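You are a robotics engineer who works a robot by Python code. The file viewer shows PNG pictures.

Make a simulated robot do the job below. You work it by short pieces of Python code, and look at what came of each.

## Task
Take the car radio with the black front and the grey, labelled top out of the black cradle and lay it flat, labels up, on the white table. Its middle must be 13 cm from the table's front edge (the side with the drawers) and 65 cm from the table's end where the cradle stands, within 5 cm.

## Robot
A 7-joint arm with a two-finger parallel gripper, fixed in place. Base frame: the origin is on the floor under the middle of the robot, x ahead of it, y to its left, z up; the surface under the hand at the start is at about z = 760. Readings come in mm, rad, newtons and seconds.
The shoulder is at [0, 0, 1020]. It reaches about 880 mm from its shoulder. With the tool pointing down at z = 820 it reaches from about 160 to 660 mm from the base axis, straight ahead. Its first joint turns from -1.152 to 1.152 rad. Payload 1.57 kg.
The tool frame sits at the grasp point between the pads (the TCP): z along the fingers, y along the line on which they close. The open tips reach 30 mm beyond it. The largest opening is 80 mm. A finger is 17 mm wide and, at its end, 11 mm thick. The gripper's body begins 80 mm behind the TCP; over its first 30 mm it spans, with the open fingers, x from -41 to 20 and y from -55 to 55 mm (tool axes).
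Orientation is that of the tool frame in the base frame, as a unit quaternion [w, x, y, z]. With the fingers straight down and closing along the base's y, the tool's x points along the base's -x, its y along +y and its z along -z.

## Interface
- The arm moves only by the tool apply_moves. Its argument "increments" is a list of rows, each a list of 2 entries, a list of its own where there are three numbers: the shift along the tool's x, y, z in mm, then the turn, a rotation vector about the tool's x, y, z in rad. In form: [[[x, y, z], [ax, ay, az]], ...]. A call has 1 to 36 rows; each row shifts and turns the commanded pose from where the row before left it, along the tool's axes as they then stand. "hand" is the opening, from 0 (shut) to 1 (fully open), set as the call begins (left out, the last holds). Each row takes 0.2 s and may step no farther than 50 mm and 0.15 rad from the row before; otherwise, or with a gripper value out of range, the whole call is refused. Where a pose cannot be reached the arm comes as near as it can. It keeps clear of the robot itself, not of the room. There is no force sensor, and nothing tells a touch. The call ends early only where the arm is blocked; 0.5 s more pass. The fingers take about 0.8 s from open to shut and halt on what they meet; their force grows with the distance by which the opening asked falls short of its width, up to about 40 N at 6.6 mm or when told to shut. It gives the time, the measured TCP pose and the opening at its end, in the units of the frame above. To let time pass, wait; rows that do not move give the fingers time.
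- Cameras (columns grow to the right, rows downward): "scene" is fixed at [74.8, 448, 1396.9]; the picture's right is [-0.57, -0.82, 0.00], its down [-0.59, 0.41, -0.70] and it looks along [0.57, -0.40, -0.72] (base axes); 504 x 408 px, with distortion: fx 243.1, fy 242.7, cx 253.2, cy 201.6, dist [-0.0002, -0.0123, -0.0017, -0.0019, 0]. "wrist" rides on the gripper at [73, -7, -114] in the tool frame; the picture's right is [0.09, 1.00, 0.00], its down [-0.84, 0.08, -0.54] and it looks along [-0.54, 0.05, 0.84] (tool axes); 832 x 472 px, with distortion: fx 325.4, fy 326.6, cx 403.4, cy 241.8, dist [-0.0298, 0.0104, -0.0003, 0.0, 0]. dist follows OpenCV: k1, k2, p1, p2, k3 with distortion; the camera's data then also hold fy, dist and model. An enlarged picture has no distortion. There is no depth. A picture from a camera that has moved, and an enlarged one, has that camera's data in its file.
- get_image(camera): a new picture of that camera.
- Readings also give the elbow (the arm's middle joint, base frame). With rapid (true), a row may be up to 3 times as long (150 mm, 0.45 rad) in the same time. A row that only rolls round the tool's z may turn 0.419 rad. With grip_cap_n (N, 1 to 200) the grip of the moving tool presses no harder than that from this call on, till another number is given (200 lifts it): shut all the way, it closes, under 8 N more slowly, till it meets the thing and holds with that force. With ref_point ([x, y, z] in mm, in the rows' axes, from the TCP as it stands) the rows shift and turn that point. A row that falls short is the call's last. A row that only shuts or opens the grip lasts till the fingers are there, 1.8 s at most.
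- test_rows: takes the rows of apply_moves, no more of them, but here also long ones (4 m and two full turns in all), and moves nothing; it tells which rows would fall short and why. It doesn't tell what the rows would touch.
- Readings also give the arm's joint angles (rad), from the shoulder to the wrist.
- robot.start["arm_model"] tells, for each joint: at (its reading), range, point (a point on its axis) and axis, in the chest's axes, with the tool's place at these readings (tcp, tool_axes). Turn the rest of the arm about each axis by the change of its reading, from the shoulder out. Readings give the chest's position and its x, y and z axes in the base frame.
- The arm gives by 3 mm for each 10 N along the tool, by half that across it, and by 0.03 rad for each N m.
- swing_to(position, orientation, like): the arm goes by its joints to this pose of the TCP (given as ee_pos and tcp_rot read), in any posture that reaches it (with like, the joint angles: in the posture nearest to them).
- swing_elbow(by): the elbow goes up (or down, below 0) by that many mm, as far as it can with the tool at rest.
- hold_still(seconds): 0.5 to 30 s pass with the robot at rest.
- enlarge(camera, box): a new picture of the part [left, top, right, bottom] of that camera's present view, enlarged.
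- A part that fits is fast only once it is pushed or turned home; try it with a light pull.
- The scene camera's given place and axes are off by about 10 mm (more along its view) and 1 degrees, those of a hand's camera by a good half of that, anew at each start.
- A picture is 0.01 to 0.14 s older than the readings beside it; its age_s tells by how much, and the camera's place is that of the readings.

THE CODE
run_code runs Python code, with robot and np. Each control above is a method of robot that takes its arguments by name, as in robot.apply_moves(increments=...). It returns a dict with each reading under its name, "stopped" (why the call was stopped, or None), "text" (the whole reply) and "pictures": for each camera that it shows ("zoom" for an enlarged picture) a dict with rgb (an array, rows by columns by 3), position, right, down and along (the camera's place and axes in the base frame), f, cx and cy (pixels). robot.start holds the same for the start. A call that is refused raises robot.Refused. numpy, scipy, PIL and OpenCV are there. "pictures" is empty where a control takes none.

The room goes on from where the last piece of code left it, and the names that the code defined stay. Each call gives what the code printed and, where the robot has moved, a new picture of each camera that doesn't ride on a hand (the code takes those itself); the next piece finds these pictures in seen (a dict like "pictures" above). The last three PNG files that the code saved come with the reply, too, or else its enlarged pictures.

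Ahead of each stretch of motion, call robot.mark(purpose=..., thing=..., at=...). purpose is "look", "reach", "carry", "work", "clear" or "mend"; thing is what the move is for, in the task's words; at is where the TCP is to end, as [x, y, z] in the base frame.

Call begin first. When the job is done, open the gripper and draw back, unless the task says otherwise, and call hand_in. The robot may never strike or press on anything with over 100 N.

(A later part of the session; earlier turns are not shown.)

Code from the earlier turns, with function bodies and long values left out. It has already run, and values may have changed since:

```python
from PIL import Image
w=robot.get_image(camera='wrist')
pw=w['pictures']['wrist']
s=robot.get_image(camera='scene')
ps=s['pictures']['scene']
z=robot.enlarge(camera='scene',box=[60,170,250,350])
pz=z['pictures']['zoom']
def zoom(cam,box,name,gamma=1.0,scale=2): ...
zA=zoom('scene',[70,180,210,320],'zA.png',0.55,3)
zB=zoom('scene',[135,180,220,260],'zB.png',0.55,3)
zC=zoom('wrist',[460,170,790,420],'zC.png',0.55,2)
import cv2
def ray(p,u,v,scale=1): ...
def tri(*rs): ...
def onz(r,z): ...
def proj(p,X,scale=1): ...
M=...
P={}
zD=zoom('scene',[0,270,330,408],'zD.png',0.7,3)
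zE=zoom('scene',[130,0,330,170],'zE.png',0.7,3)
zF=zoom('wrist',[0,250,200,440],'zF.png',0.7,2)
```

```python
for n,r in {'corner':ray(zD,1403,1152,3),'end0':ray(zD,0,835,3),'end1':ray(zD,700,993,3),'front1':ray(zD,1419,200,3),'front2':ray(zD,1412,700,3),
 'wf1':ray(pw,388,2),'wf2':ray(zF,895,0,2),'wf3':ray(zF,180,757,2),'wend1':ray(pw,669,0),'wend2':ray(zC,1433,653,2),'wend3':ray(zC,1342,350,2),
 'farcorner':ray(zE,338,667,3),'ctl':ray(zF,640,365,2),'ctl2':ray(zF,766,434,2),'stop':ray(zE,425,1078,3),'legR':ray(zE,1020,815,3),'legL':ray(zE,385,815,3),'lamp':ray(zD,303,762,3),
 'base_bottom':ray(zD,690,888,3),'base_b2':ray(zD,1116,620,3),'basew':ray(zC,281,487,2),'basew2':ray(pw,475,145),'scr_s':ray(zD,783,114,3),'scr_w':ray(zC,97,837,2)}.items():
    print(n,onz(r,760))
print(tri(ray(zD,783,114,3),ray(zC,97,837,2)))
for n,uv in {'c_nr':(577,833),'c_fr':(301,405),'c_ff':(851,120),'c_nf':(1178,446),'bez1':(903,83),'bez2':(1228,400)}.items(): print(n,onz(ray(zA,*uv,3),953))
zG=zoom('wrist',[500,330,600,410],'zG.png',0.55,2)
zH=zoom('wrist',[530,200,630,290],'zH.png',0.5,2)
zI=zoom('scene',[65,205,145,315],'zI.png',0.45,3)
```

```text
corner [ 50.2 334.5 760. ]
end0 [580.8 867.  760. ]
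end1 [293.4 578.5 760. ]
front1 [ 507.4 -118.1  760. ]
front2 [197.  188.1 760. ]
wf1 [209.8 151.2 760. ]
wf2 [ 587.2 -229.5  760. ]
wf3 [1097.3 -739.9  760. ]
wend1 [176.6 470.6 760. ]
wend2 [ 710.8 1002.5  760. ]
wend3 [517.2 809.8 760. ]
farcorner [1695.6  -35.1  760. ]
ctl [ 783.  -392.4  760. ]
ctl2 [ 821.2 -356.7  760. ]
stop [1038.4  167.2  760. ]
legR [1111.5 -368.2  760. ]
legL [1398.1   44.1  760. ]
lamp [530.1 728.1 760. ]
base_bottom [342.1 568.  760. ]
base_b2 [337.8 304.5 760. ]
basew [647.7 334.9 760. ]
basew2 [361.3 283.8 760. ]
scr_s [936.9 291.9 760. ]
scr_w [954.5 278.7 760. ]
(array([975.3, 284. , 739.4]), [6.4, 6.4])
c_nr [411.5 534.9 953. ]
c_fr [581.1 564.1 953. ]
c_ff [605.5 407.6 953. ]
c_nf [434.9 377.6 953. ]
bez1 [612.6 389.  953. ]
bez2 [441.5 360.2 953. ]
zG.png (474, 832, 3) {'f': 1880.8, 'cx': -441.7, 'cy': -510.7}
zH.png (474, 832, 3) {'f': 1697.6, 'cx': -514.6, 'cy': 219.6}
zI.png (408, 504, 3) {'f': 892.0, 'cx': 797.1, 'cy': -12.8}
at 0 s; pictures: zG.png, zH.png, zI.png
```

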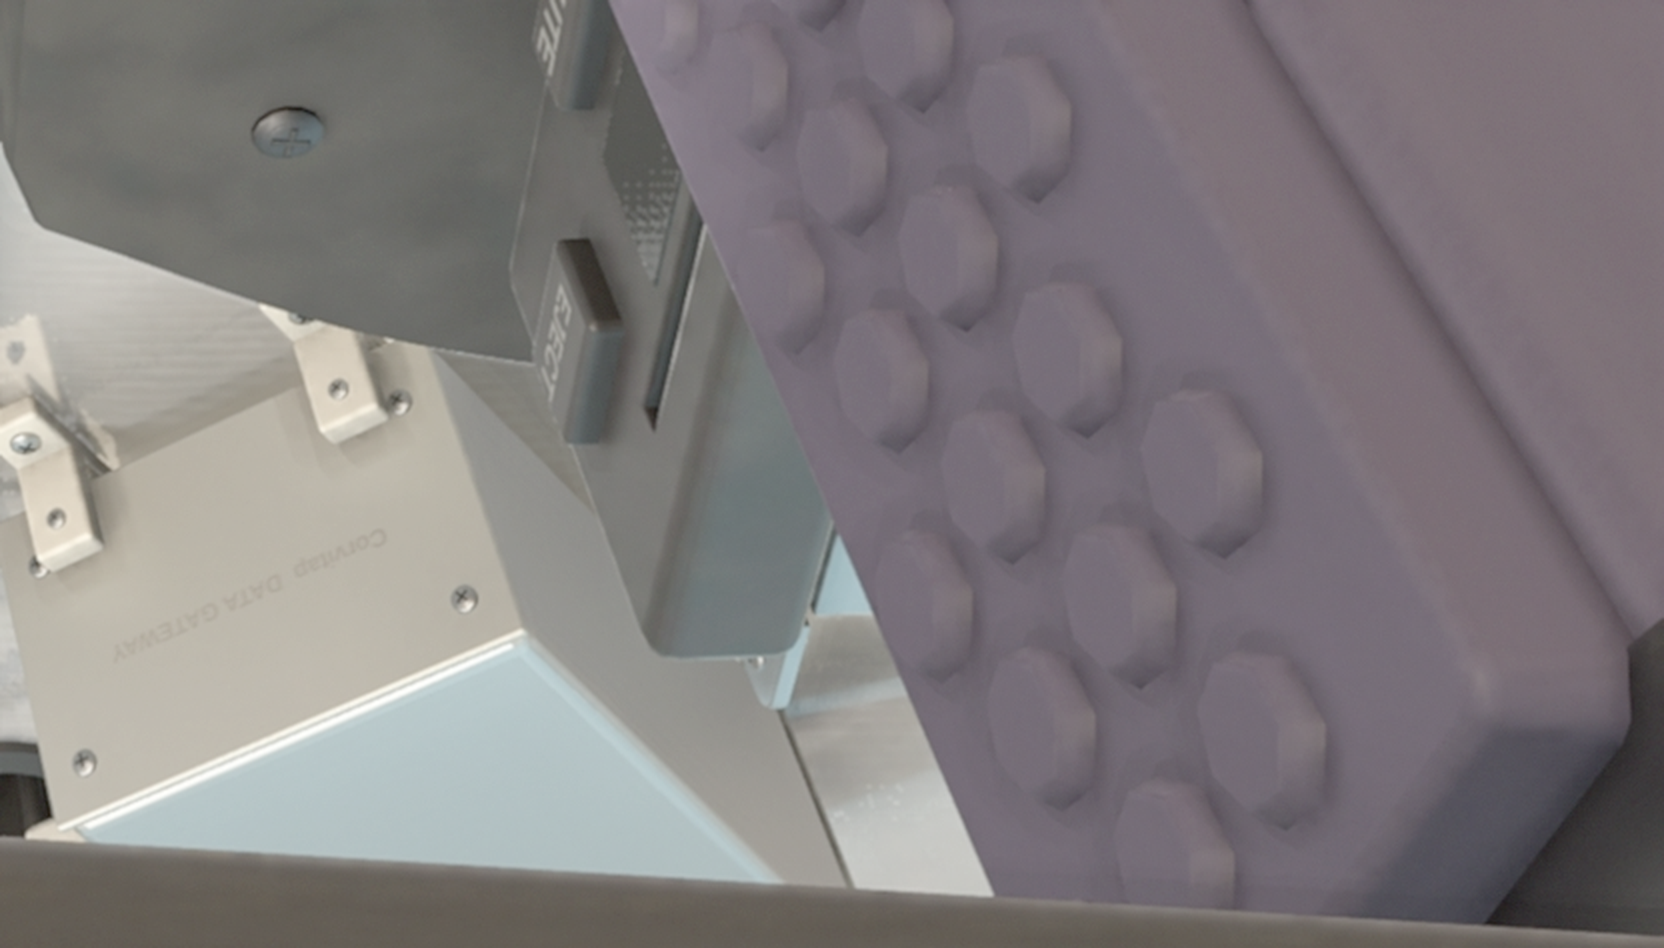

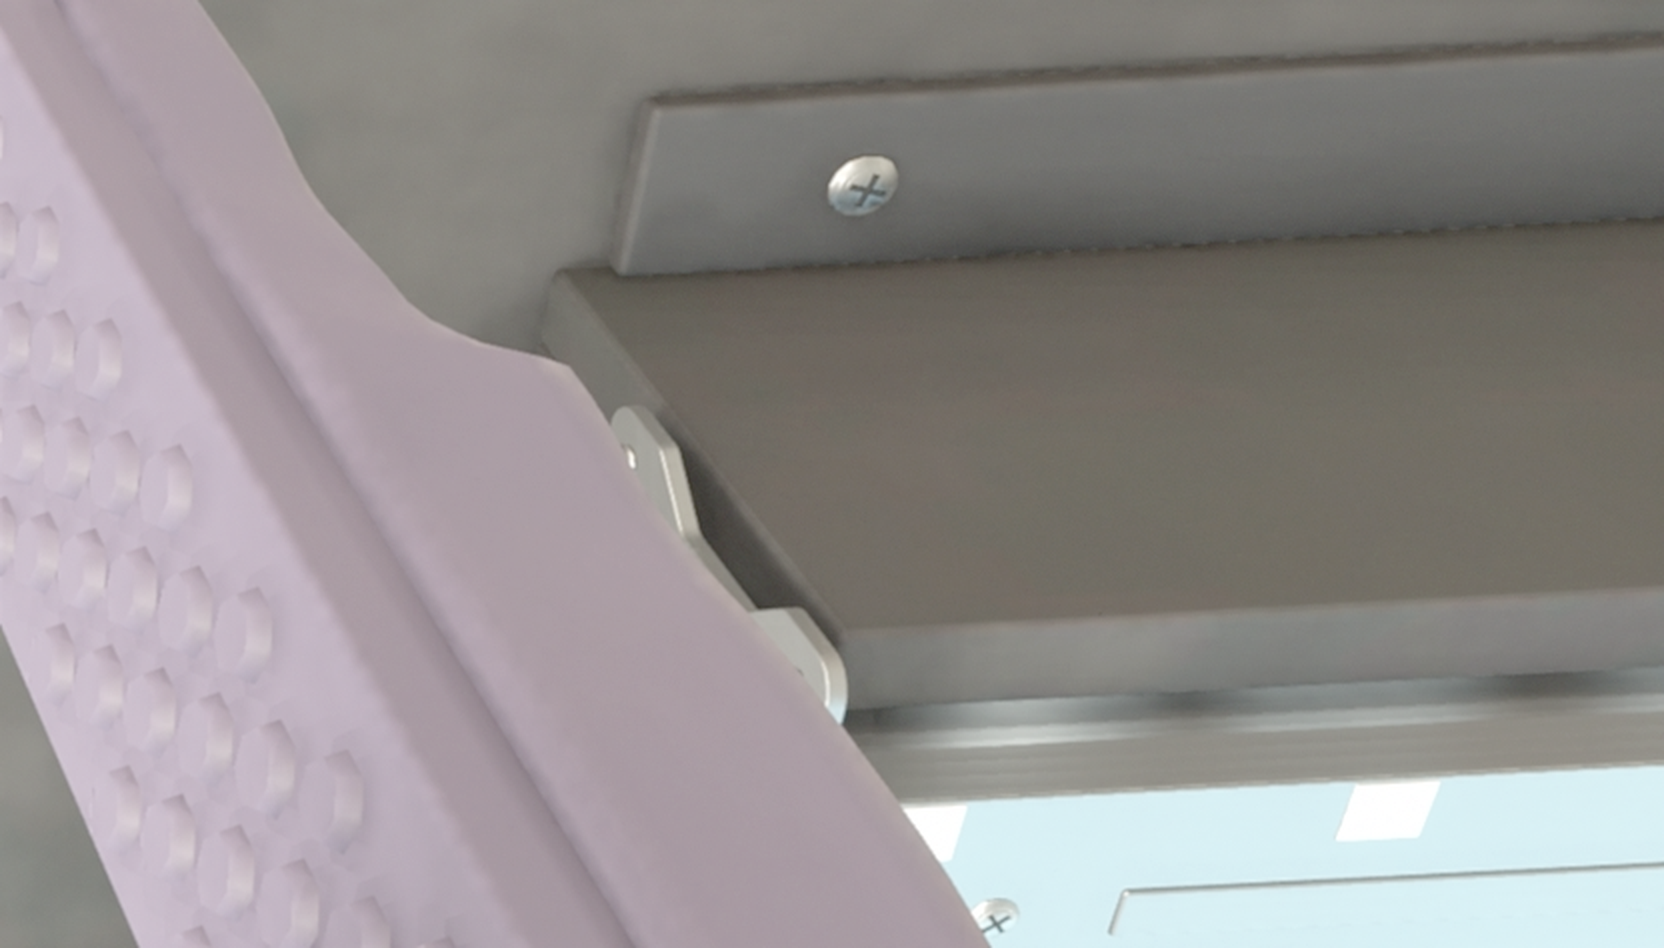

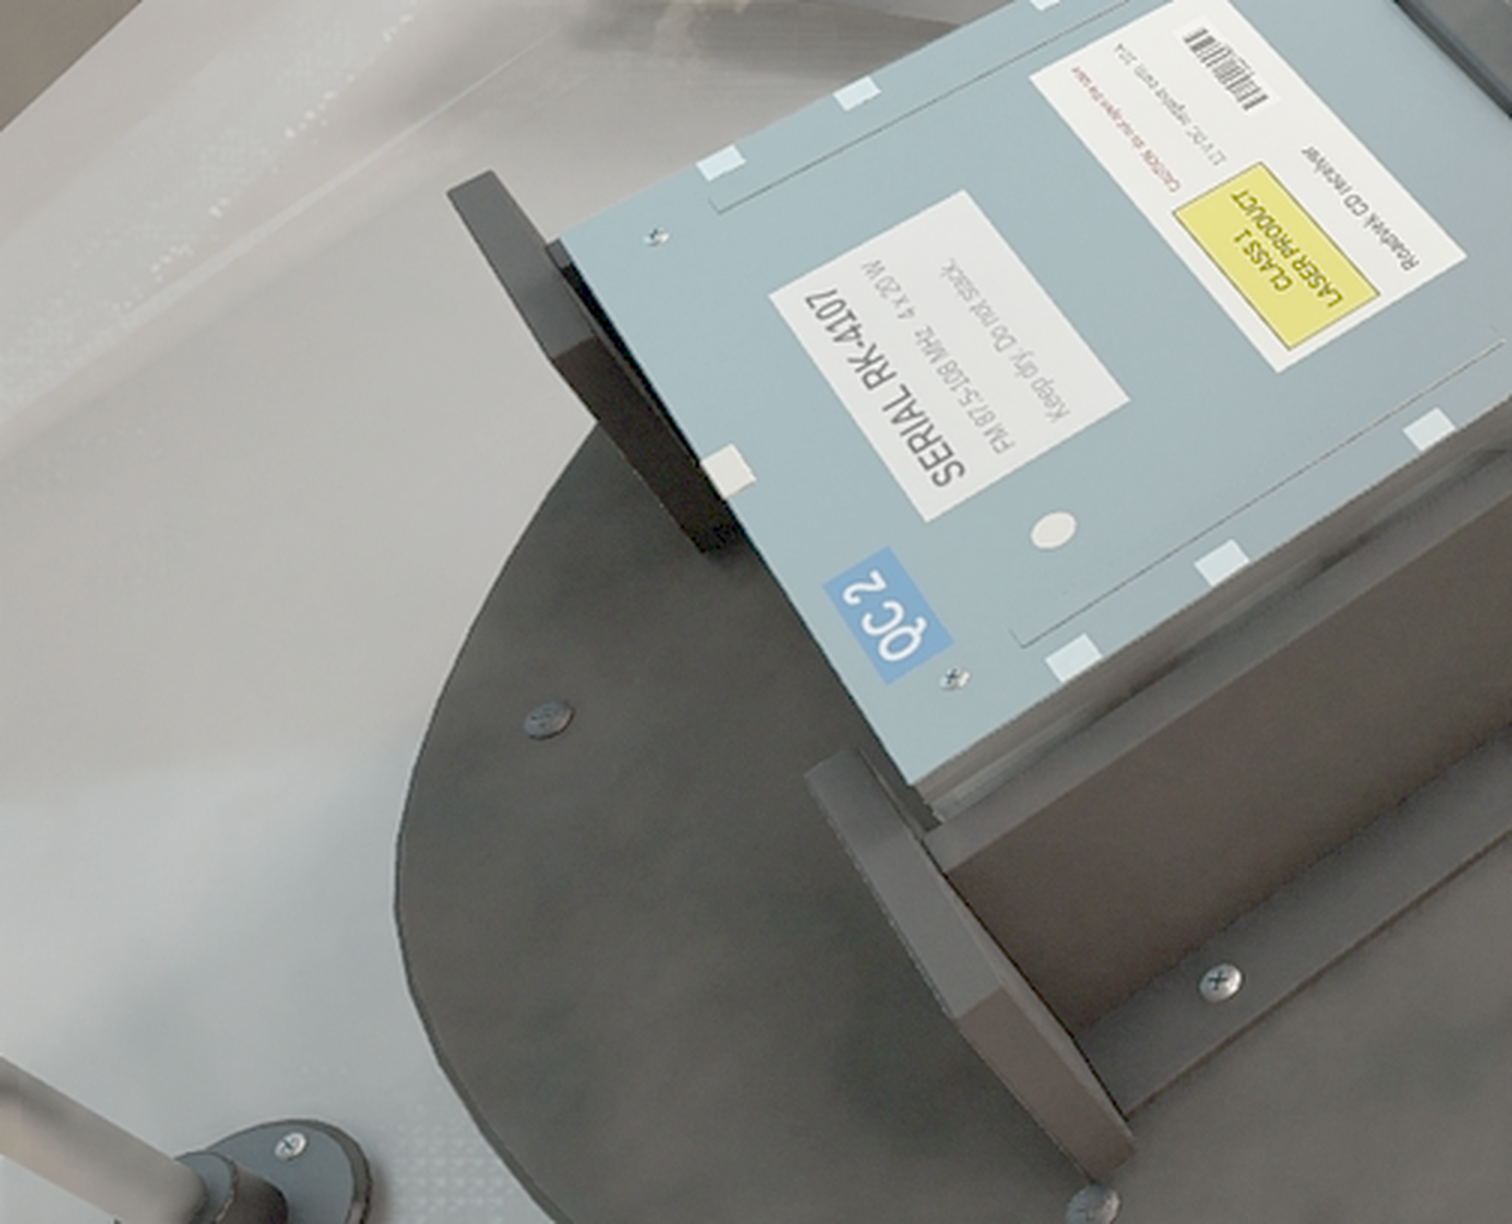

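```python
from scipy.spatial.transform import Rotation as Rot, Slerp
def q2R(q): return Rot.from_quat([q[1],q[2],q[3],q[0]]).as_matrix()
def Rtool(az,pitch=0.0):
    # tool z at azimuth az (deg), pitched up by pitch (deg); tool y up
    a=np.radians(az);p=np.radians(pitch)
    z=np.array([np.cos(a)*np.cos(p),np.sin(a)*np.cos(p),np.sin(p)]); x=np.array([-np.sin(a),np.cos(a),0]); y=np.cross(z,x)
    return np.column_stack([x,y,z])
cmd=[np.array(robot.start['ee_pos'],float),q2R(robot.start['tcp_rot'])]
def rows_for(poses,start=None):
    p,R=start or cmd; rows=[]
    for p2,R2 in poses:
        rows.append([(R.T@(np.array(p2)-p)).tolist(),Rot.from_matrix(R.T@R2).as_rotvec().tolist()]); p,R=np.array(p2,float),R2
    return rows
def seg(p0,R0,p1,R1,n,ease=True):
    sl=Slerp([0,1],Rot.from_matrix([R0,R1])); out=[]
    for i in range(1,n+1):
        t=i/n; s=(0.5*t+0.5*(3*t*t-2*t**3)) if ease else t
        out.append((np.array(p0)+(np.array(p1)-np.array(p0))*s,sl(min(s,1)).as_matrix()))
    return out
log=[]
def go(poses,**kw):
    rows=rows_for(poses); r=robot.apply_moves(increments=rows,**kw)
    cmd[0],cmd[1]=np.array(poses[-1][0],float),poses[-1][1]
    Rm=q2R(r['tcp_rot'])
    print(r['text']); print('stopped',r['stopped'],'pos err',np.array(r['ee_pos'])-cmd[0],'rot err mrad(tool)',1000*Rot.from_matrix(cmd[1].T@Rm).as_rotvec())
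    log.append(r); return r
Rg=Rtool(99.3); print(Rg.round(2).tolist())
a=Rg[:,2]
bez=np.array([523.,374,930])
pre=bez-110*a+np.array([0,0,8])
path=seg(cmd[0],cmd[1],pre,Rg,15)
print(pre)
print(robot.test_rows(increments=rows_for(path))['text'])
tail=[(bez+25*a,Rg),(bez+25*a+[0,0,70],Rg),(np.array([540,100,1000.]),Rtool(70)),(np.array([490,-150,790.]),Rtool(45)),(np.array([545,-95,790.]),Rtool(45))]
print(robot.test_rows(increments=rows_for(path+tail))['text'])
```

```text
[[-0.99, 0.0, -0.16], [-0.16, 0.0, 0.99], [0.0, 1.0, 0.0]]
[540.8 265.4 938. ]
every row is in reach
every row is in reach
at 0 s; pictures: scene
```

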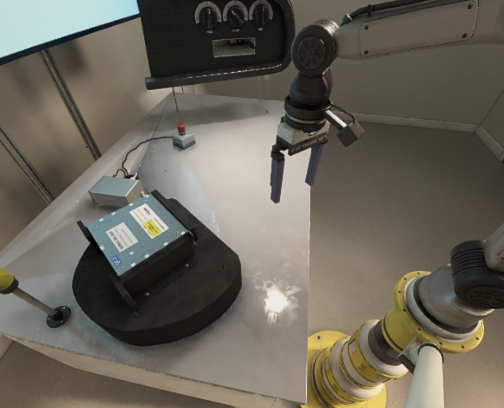

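```python
zS0=zoom('scene',[255,130,340,210],'zS0.png',0.7,3)
zW0=zoom('wrist',[260,140,560,260],'zW0.png',0.7,2)
robot.mark(purpose='reach',thing='car radio',at=pre.tolist())
r=go(path,hand=1.0)
pw1=robot.get_image(camera='wrist')['pictures']['wrist']; Image.fromarray((255*(pw1['rgb']/255.)**0.6).astype(np.uint8)).resize((1664,944),Image.LANCZOS).save('w1.png')
```

```text
zS0.png (408, 504, 3) {'f': 1238.3, 'cx': 25.7, 'cy': 365.1}
zW0.png (474, 832, 3) {'f': 895.0, 'cx': 397.3, 'cy': 352.1}
time_s: 3.5
ee_pos: [540.6, 267.8, 938.0]
tcp_rot: [-0.056, -0.059, 0.704, 0.706]
width: 80.1
joint angles: [-0.084, 1.052, 0.34, 0.932, 1.518, 1.628, -0.759]
elbow: [341.8, 26.7, 1115.7]
joints allow a turn about the tool's z of: [3.665, -2.443]
chest position: [-0.4, -0.1, 1019.7]
chest axes: [[1.0, 0.0, 0.0], [0.0, 1.0, 0.0], [0.0, 0.0, 1.0]]
stopped None pos err [-0.2  2.4  0. ] rot err mrad(tool) [-2.5  0.4 -4.5]
at 4 s; pictures: scene, zS0.png, zW0.png, w1.png
```

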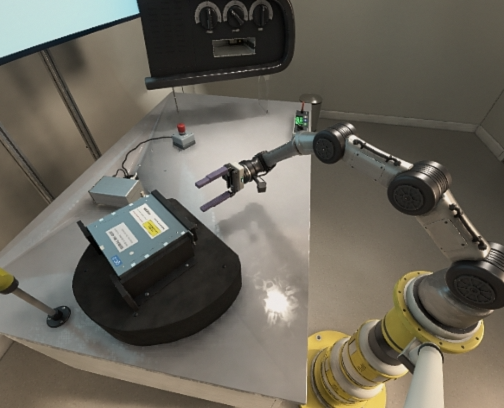

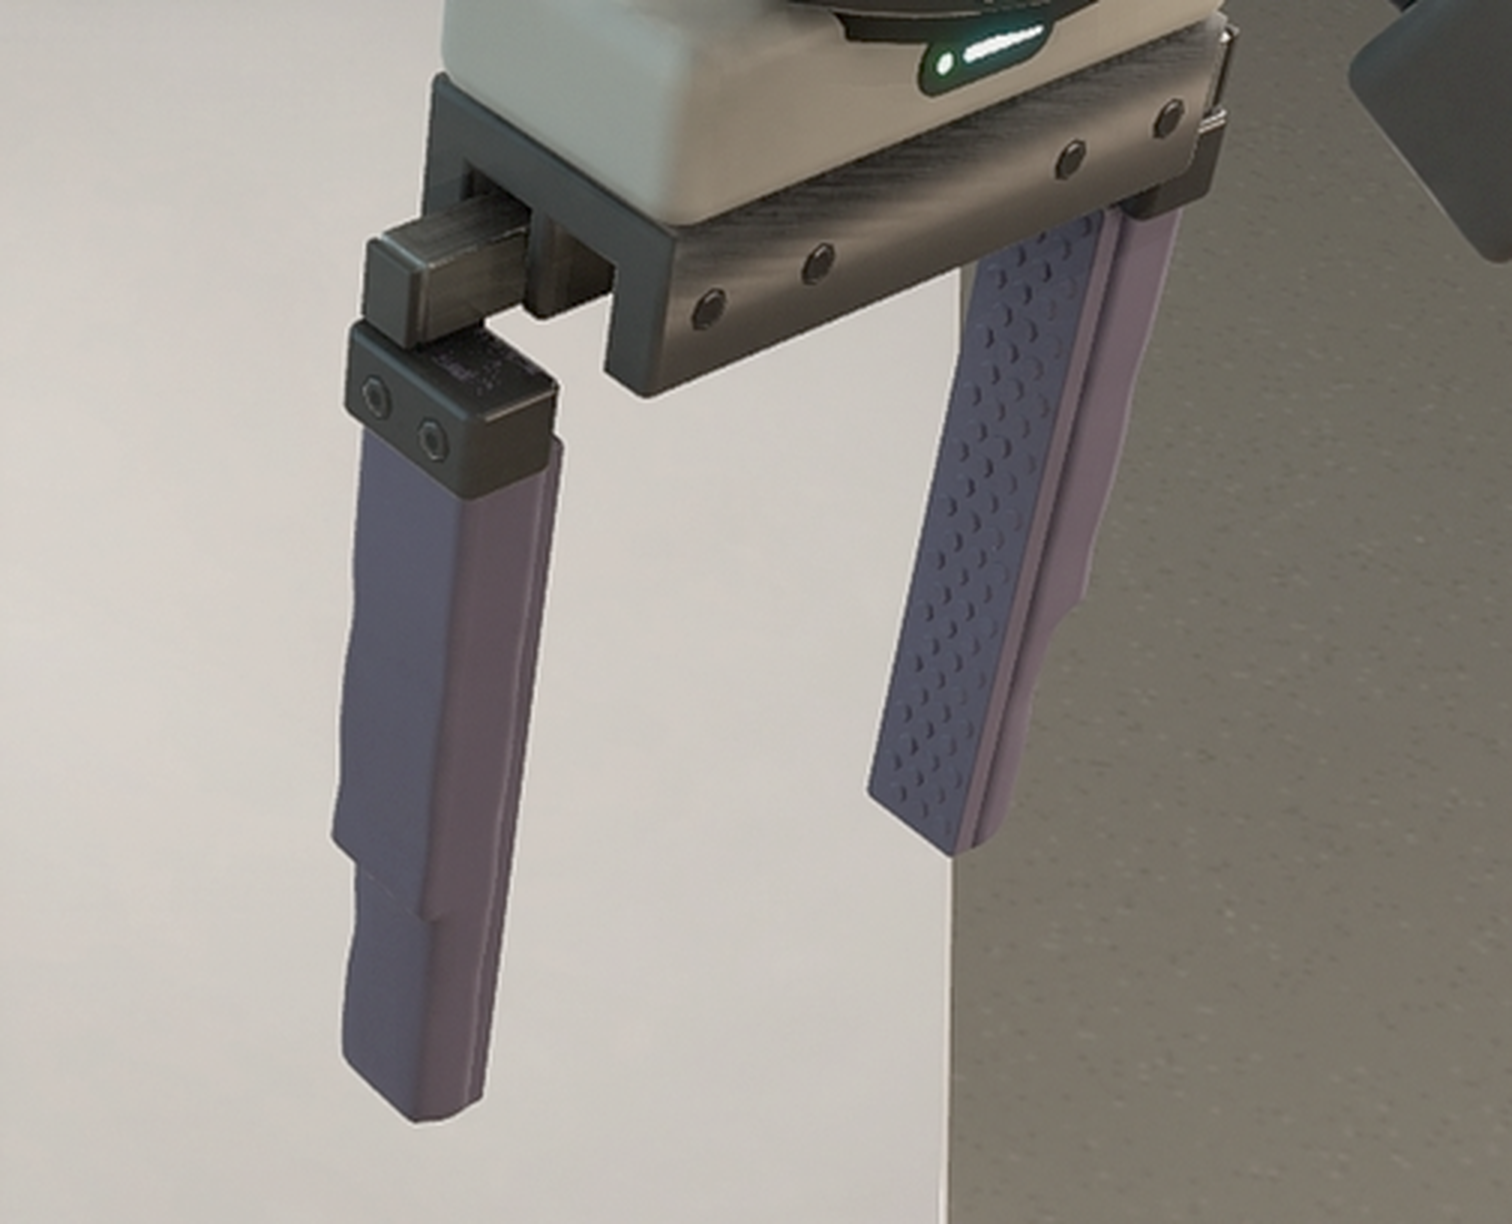

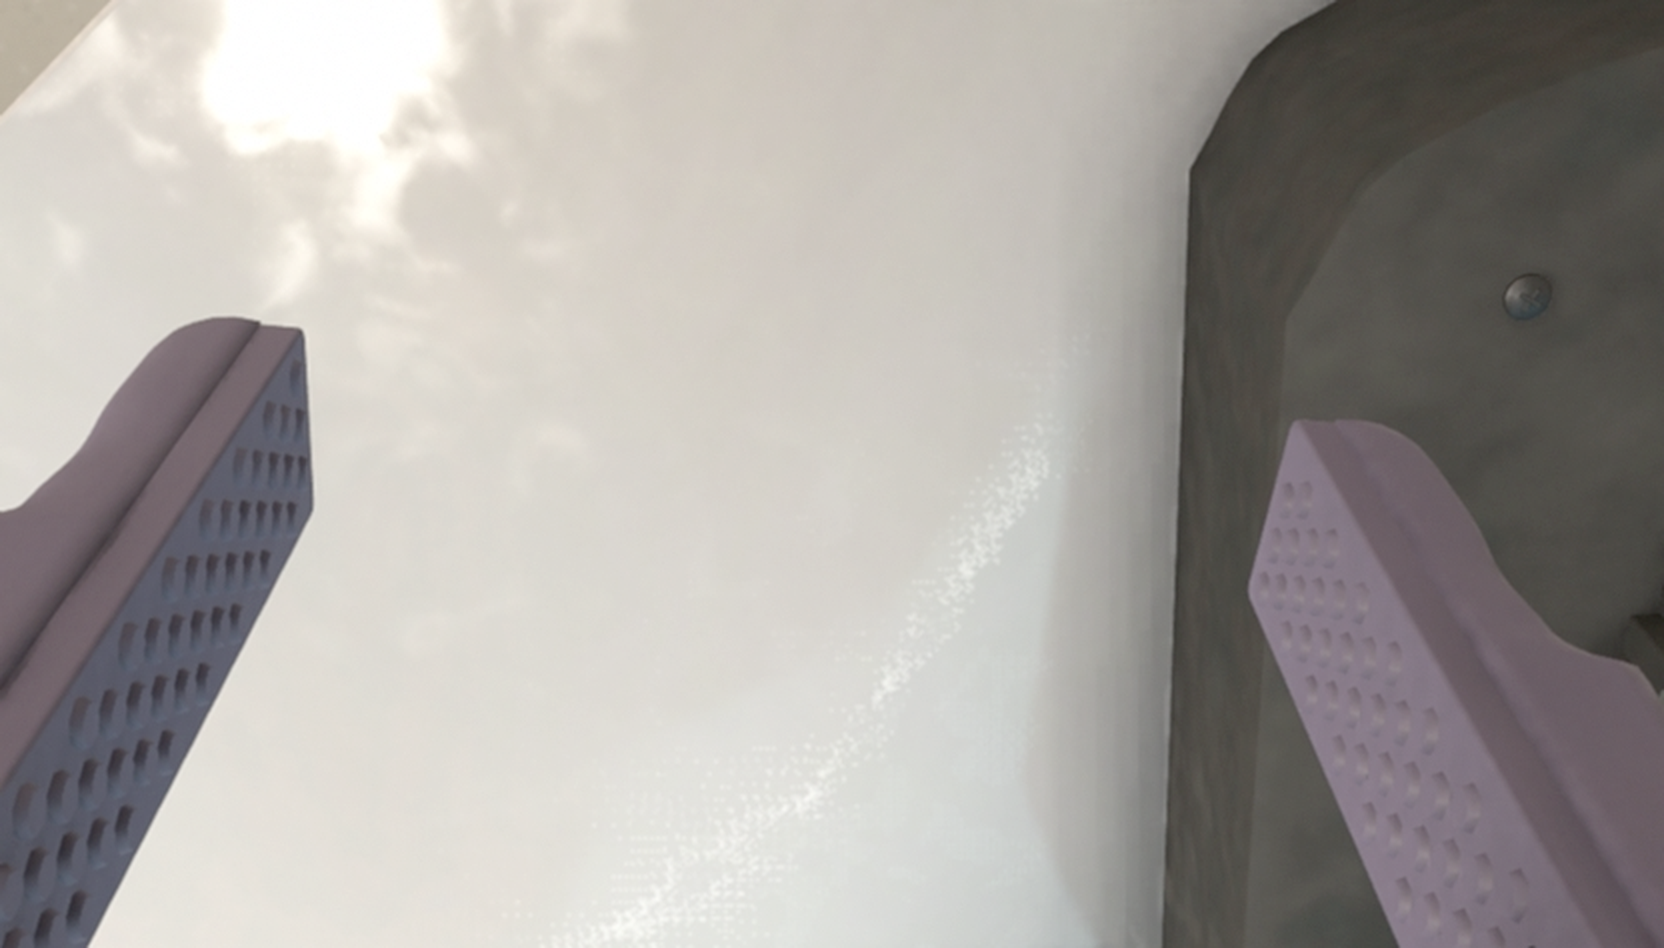

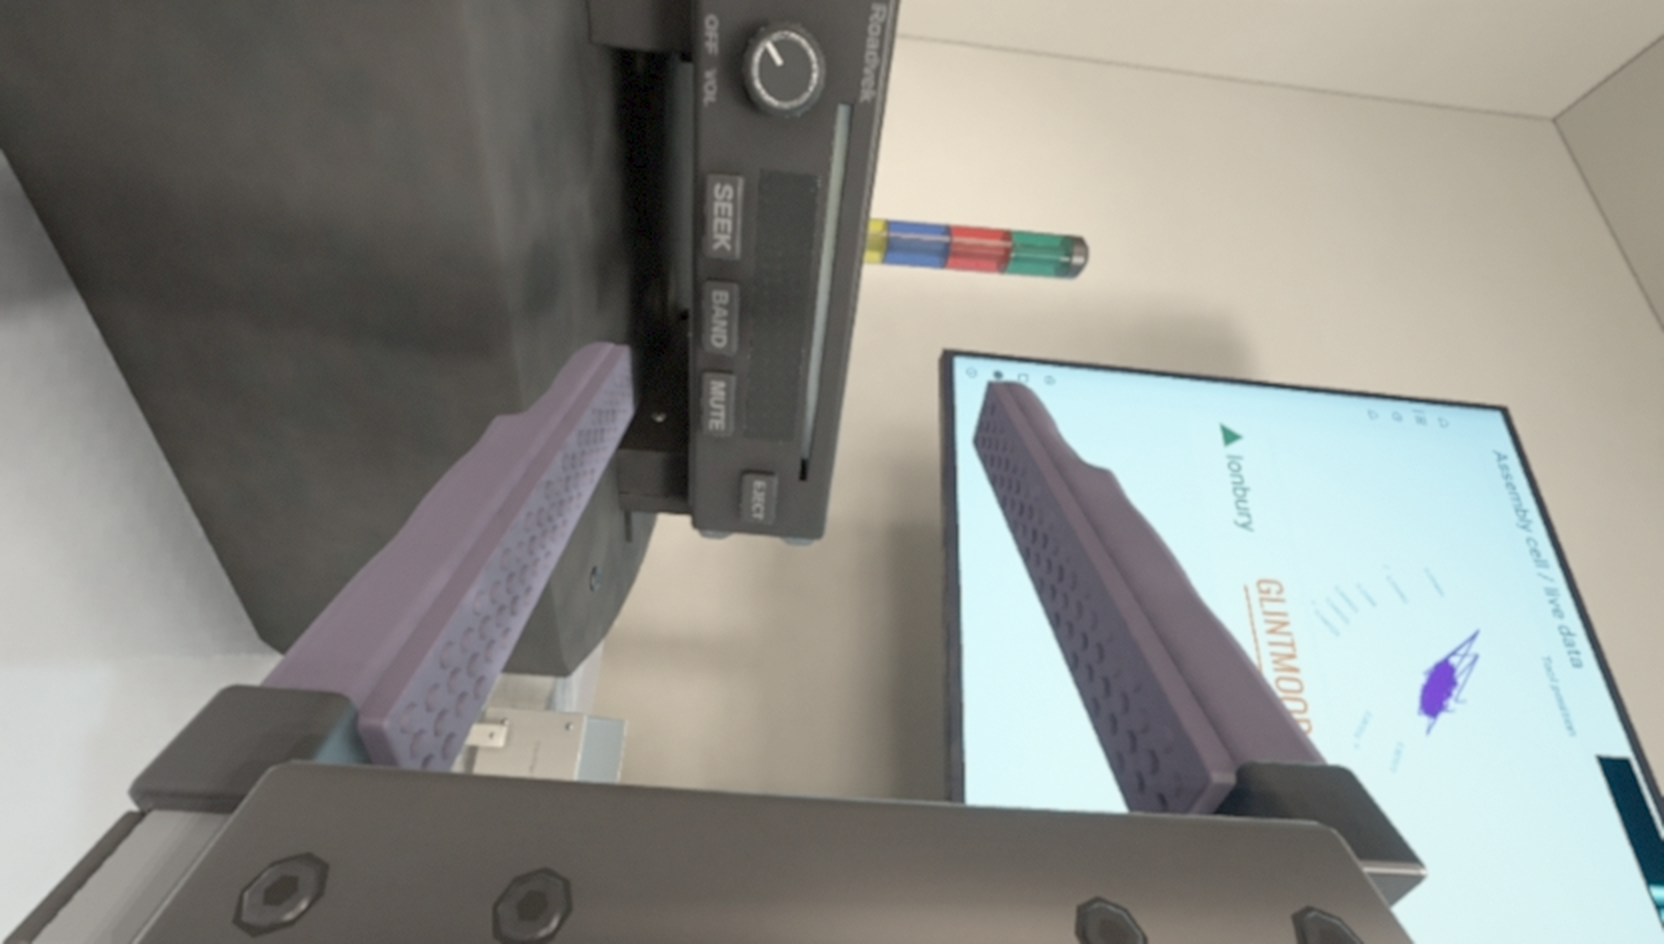

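```python
z1a=zoom('wrist',[270,0,480,130],'z1a.png',0.5,2)
z1b=zoom('wrist',[260,170,470,310],'z1b.png',0.5,2)
z1s=zoom('scene',[180,150,280,230],'z1s.png',0.7,3)
print({k:v for k,v in pw1.items() if k!='rgb'})
```

```text
z1a.png (474, 832, 3) {'f': 1159.0, 'cx': 518.9, 'cy': 871.5}
z1b.png (474, 832, 3) {'f': 1097.1, 'cx': 546.6, 'cy': 242.7}
z1s.png (408, 504, 3) {'f': 1226.8, 'cx': 368.6, 'cy': 262.5}
{'position': array([488.1, 141.5, 929.8]), 'right': array([-0.1, -0. ,  1. ]), 'down': array([ 0.9, -0.4,  0.1]), 'along': array([0.4, 0.9, 0.1]), 'f': 325.4, 'cx': 403.4, 'cy': 241.8, 'fy': 326.6, 'dist': array([-0.,  0., -0.,  0.,  0.]), 'model': 'radial', 'age_s': 0.027}
at 4 s; pictures: z1a.png, z1b.png, z1s.png
```

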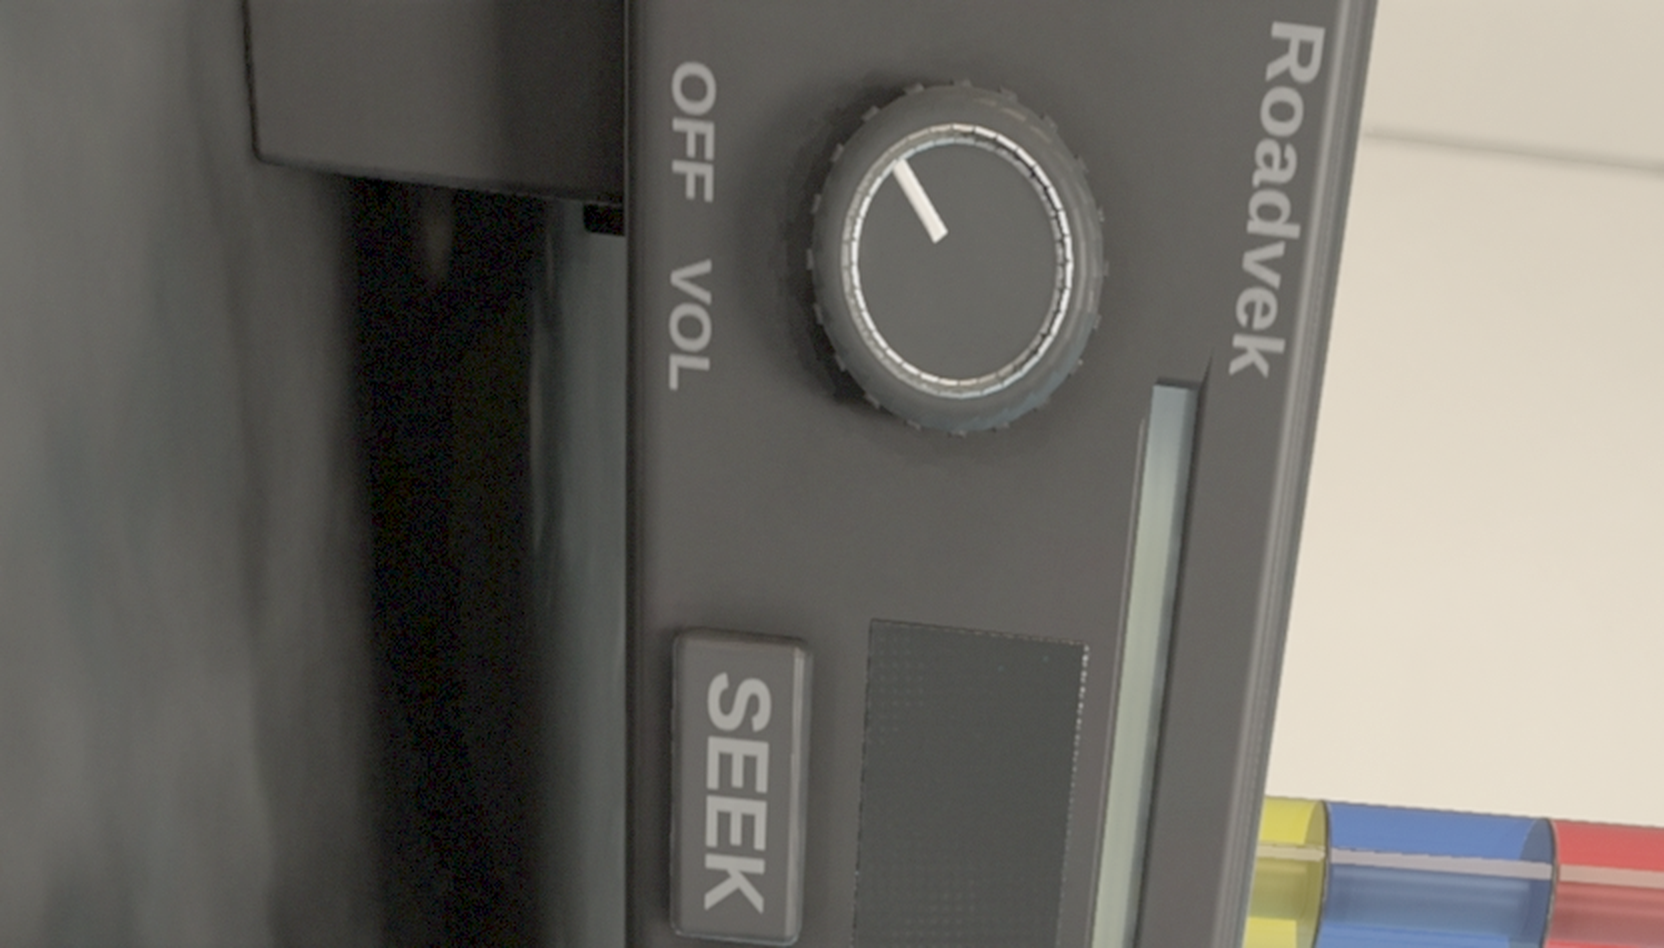

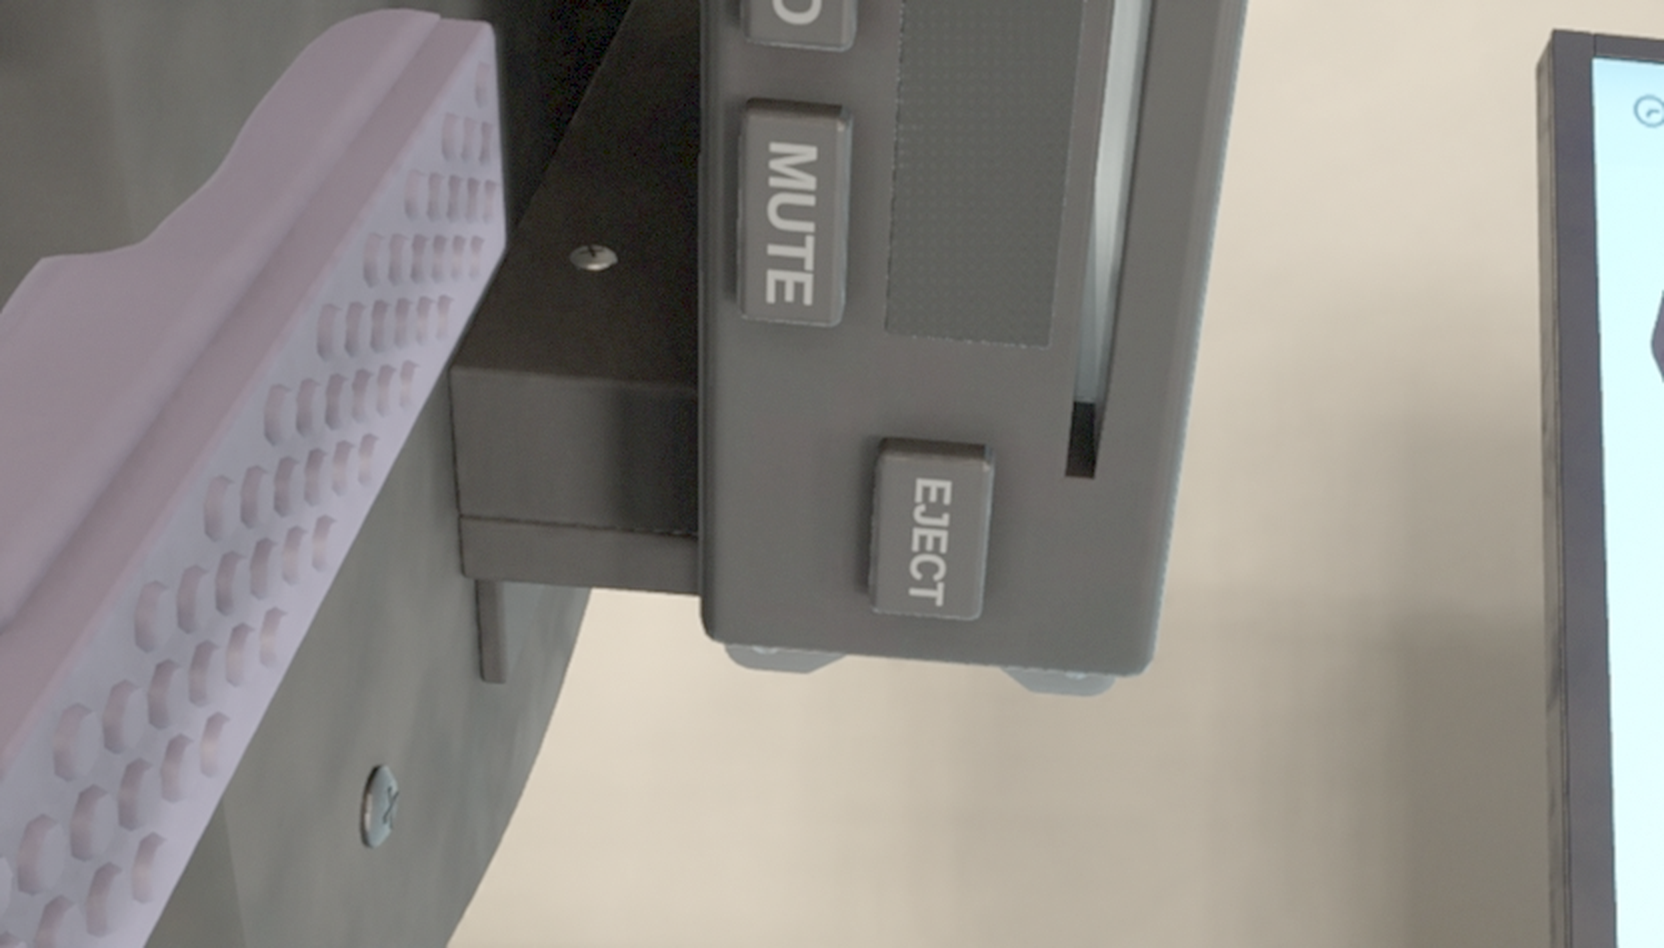

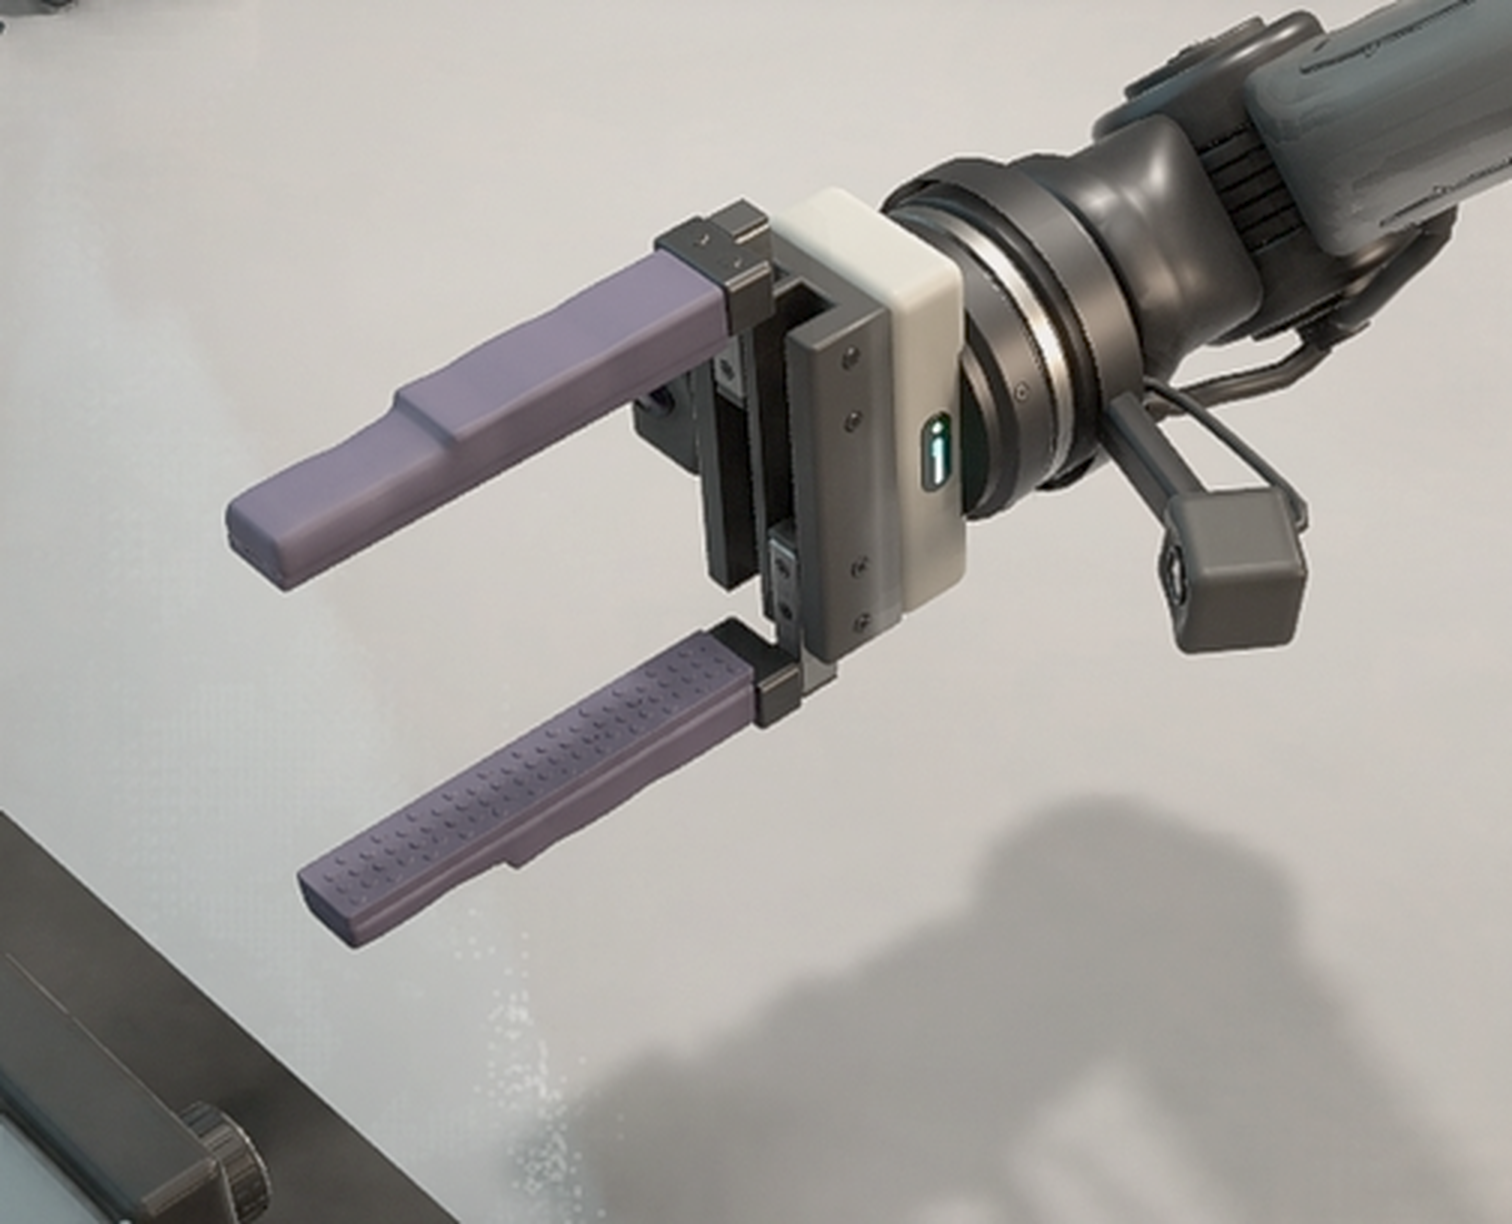

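```python
from scipy.optimize import least_squares
def campose(p,kind,th):
    d=th[:6] if kind=='s' else th[6:12]
    R=np.column_stack([p['right'],p['down'],p['along']]); u,_,vt=np.linalg.svd(R); R=u@vt
    return np.array(p['position'])+R@d[:3], R@Rot.from_rotvec(d[3:]).as_matrix()
def corr(p,kind,th):
    o,R=campose(p,kind,th); q=dict(p); q.update(position=o,right=R[:,0],down=R[:,1],along=R[:,2]); return q
def toolpose(pwr):
    # tool pose out of the wrist picture's camera pose
    return None
T0=(np.array(robot.start['ee_pos']),q2R(robot.start['tcp_rot']))
Rc0=np.column_stack([pw['right'],pw['down'],pw['along']])
print('cam in tool',T0[1].T@(pw['position']-T0[0]))
T1=(np.array(r['ee_pos']),q2R(r['tcp_rot']))
print('cam in tool',T1[1].T@(pw1['position']-T1[0]))
obs=[] # (name, pic, kind, uv, scale, toolpose or None)
for k,(a_,b_) in M.items():
    obs+= [(k,zA,'s',a_,3,None),(k,zC,'w',b_,2,None)]
obs+=[('bsfar',zG,'w',(288,132),2,None),('bsfar',z1b,'w',(380,806),2,None),
      ('bsnear',zW0,'w',(1527,297),2,None),('bsnear',zA,'s',(1488,749),3,None),
      ('bezTF',zG,'w',(654,655),2,None),('bezTF',z1b,'w',(1150,672),2,None),('bezTF',zB,'s',(430,146),3,None),
      ('slot',zG,'w',(655,430),2,None),('slot',z1b,'w',(1094,477),2,None),
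      ('ej',zG,'w',(566,441),2,None),('ej',z1b,'w',(978,618),2,None),
      ('tscr',zD,'s',(783,114),3,None),('tscr',zC,'w',(97,837),2,None),
      ('gw1',zG,'w',(463,598),2,None),('gw1',zA,'s',(657,148),3,None),('gw1',pw1,'w',(569,727),2,None),
      ('gw2',zG,'w',(84,763),2,None),('gw2',zA,'s',(752,27),3,None),
      ('gw3',zG,'w',(338,389),2,None),('gw3',pw1,'w',(491,735),2,None),
      ('gw4',zG,'w',(56,518),2,None),('gw4',zB,'s',(231,202),3,None)]
known={'m+':(8.5,-40,30),'m-':(-8.5,-40,30),'p+':(8.5,40,30),'p-':(-8.5,40,30)}
obs+=[('m+',zW0,'w',(303,329),2,T0),('m-',zW0,'w',(313,510),2,T0),('p+',zW0,'w',(1295,421),2,T0),('p-',zW0,'w',(1249,597),2,T0),
      ('m+',zS0,'s',(953,857),3,T0),('m-',zS0,'s',(868,794),3,T0),('p+',zS0,'s',(484,1099),3,T0),
      ('m+',z1s,'s',(346,922),3,T1),('m-',z1s,'s',(298,873),3,T1),('p+',z1s,'s',(285,591),3,T1),('p-',z1s,'s',(229,545),3,T1),
      ('r1',pw,'w',(141,446),1,T0),('r2',pw,'w',(266,453),1,T0),('r1',zS0,'s',(1168,119),3,T0),('r2',zS0,'s',(1071,160),3,T0),('r1',z1s,'s',(862,622),3,T1),('r2',z1s,'s',(860,567),3,T1)]
edges=[('f',zD,'s',(1403,1152),3),('e',zD,'s',(1403,1152),3),('e',zD,'s',(0,835),3),('f',zD,'s',(1419,200),3),('f',zD,'s',(1412,700),3),
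 ('f',pw,'w',(388,2),1),('f',zF,'w',(895,0),2),('f',zF,'w',(180,757),2),('e',pw,'w',(669,0),1),('e',zC,'w',(1433,653),2),('e',zC,'w',(1342,350),2)]
top=['scr_nr','scr_fr','scr_nf','circ','c_nr','ser1','ser2','ser3','wl','yl']
def solve(obs,edges,verbose=True):
    names=sorted({o[0] for o in obs}-set(known)); idx={n:i for i,n in enumerate(names)}
    X0=[]
    for n in names:
        rs=[]
        for o in obs:
            if o[0]==n:
                oo,d=ray(o[1],*o[3],o[4])
                if o[5] is not None: oo,d=o[5][1].T@(oo-o[5][0]),o[5][1].T@d
                rs.append((oo,d))
        X0.append(tri(*rs)[0])
    loc=[np.column_stack([o[1]['right'],o[1]['down'],o[1]['along']]).T@ray(o[1],*o[3],o[4])[1] for o in obs]
    loce=[np.column_stack([o[1]['right'],o[1]['down'],o[1]['along']]).T@ray(o[1],*o[3],o[4])[1] for o in edges]
    def res(x,show=False):
        th=x[:12]; ztop,zt,cx,cy,ang=x[12:17]; X=x[17:].reshape(-1,3); out=[]
        for o,l in zip(obs,loc):
            c,R=campose(o[1],o[2],th); Y=np.array(known[o[0]],float) if o[0] in known else X[idx[o[0]]]
            if o[5] is not None: Y=o[5][0]+o[5][1]@Y
            v=Y-c; e=np.cross(v,R@l); sig=0.4+0.001*np.linalg.norm(v); out+=list(e/sig)
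            if show and np.linalg.norm(e)>1.2: print('  res',o[0],o[2],np.linalg.norm(e).round(1))
        for n in top: out.append((X[idx[n]][2]-ztop-(1 if n.startswith('scr') else 0))/0.7)
        e_=np.array([np.cos(ang),np.sin(ang)]); n_=np.array([-e_[1],e_[0]])
        for o,l in zip(edges,loce):
            c,R=campose(o[1],o[2],th); Y=onz((c,R@l),zt); dd=(Y[:2]-[cx,cy])@(n_ if o[0]=='f' else e_)
            out.append(dd/(0.003*np.linalg.norm(Y-c)))
            if show: print('  edge',o[0],o[2],dd.round(1))
        out.append((X[idx['tscr']][2]-zt-1)/1); out.append((zt-760)/6)
        out+=list(th[:3]/[8,8,12])+list(th[3:6]/0.015)+list(th[6:9]/5)+list(th[9:12]/0.009)
        return np.array(out)
    x0=np.r_[np.zeros(12),953,760,45,330,-np.pi/4,np.ravel(X0)]
    s=least_squares(res,x0,loss='soft_l1',x_scale='jac'); res(s.x,verbose)
    return s.x[:12],s.x[12:17],dict(zip(names,s.x[17:].reshape(-1,3)))
th,ex,PP=solve(obs,edges)
print(th[:3],np.degrees(th[3:6]),th[6:9],np.degrees(th[9:12])); print(ex[:4],np.degrees(ex[4]))
for k,v in PP.items(): print(k,v)
```

```text
cam in tool [  73.6   -6.4 -112.6]
cam in tool [  72.3   -7.6 -116.1]
  res p+ s 1.6
  res p- s 1.3
  edge f s 0.6
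  edge e s 0.6
  edge e s -0.0
  edge f s 1.7
  edge f s 0.1
  edge f w -0.3
  edge f w -1.2
  edge f w 0.5
  edge e w -0.2
  edge e w -0.2
  edge e w -0.2
[ 4.9  3.3 -9.3] [ 0.8  0.2 -0.1] [-0.7  4.9 10.6] [ 0.1  0.1 -0.1]
[949.4 757.9  44.9 326.6] -44.99869164965721
bezTF [621.3 382.7 952.8]
bs1 [366.1 542.  865.2]
bsfar [639.1 368.5 864.8]
bsnear [358.8 329.1 864.5]
c_nr [413.6 532.3 949.5]
circ [453.8 496.3 949.4]
ej [612.8 376.7 931.8]
fl1 [394.2 506.8 868.8]
fl2 [411.5 403.1 868.7]
flc [404.8 377.6 865.7]
gw1 [804.  455.9 818.2]
gw2 [858.3 403.  817.2]
gw3 [805.8 446.8 774.8]
gw4 [847.5 404.3 775.5]
post [370.9 539.1 939.5]
r1 [ 20.1 -33.2 -87.7]
r2 [ 20.1 -18.6 -87.7]
scr_fr [577.4 545.2 950.2]
scr_nf [450.9 393.7 950.2]
scr_nr [430.7 520.1 950.2]
ser1 [469.8 515.9 949.4]
ser2 [547.2 529.1 949.6]
ser3 [476.6 474.7 949.4]
slot [594.2 377.3 943.5]
tscr [954.5 279.8 758.8]
wallb [427.6 375.9 865.2]
wl [466.3 447.4 949.4]
yl [470.4 443.3 949.5]
at 4 s; pictures: none, as the robot has not moved
```

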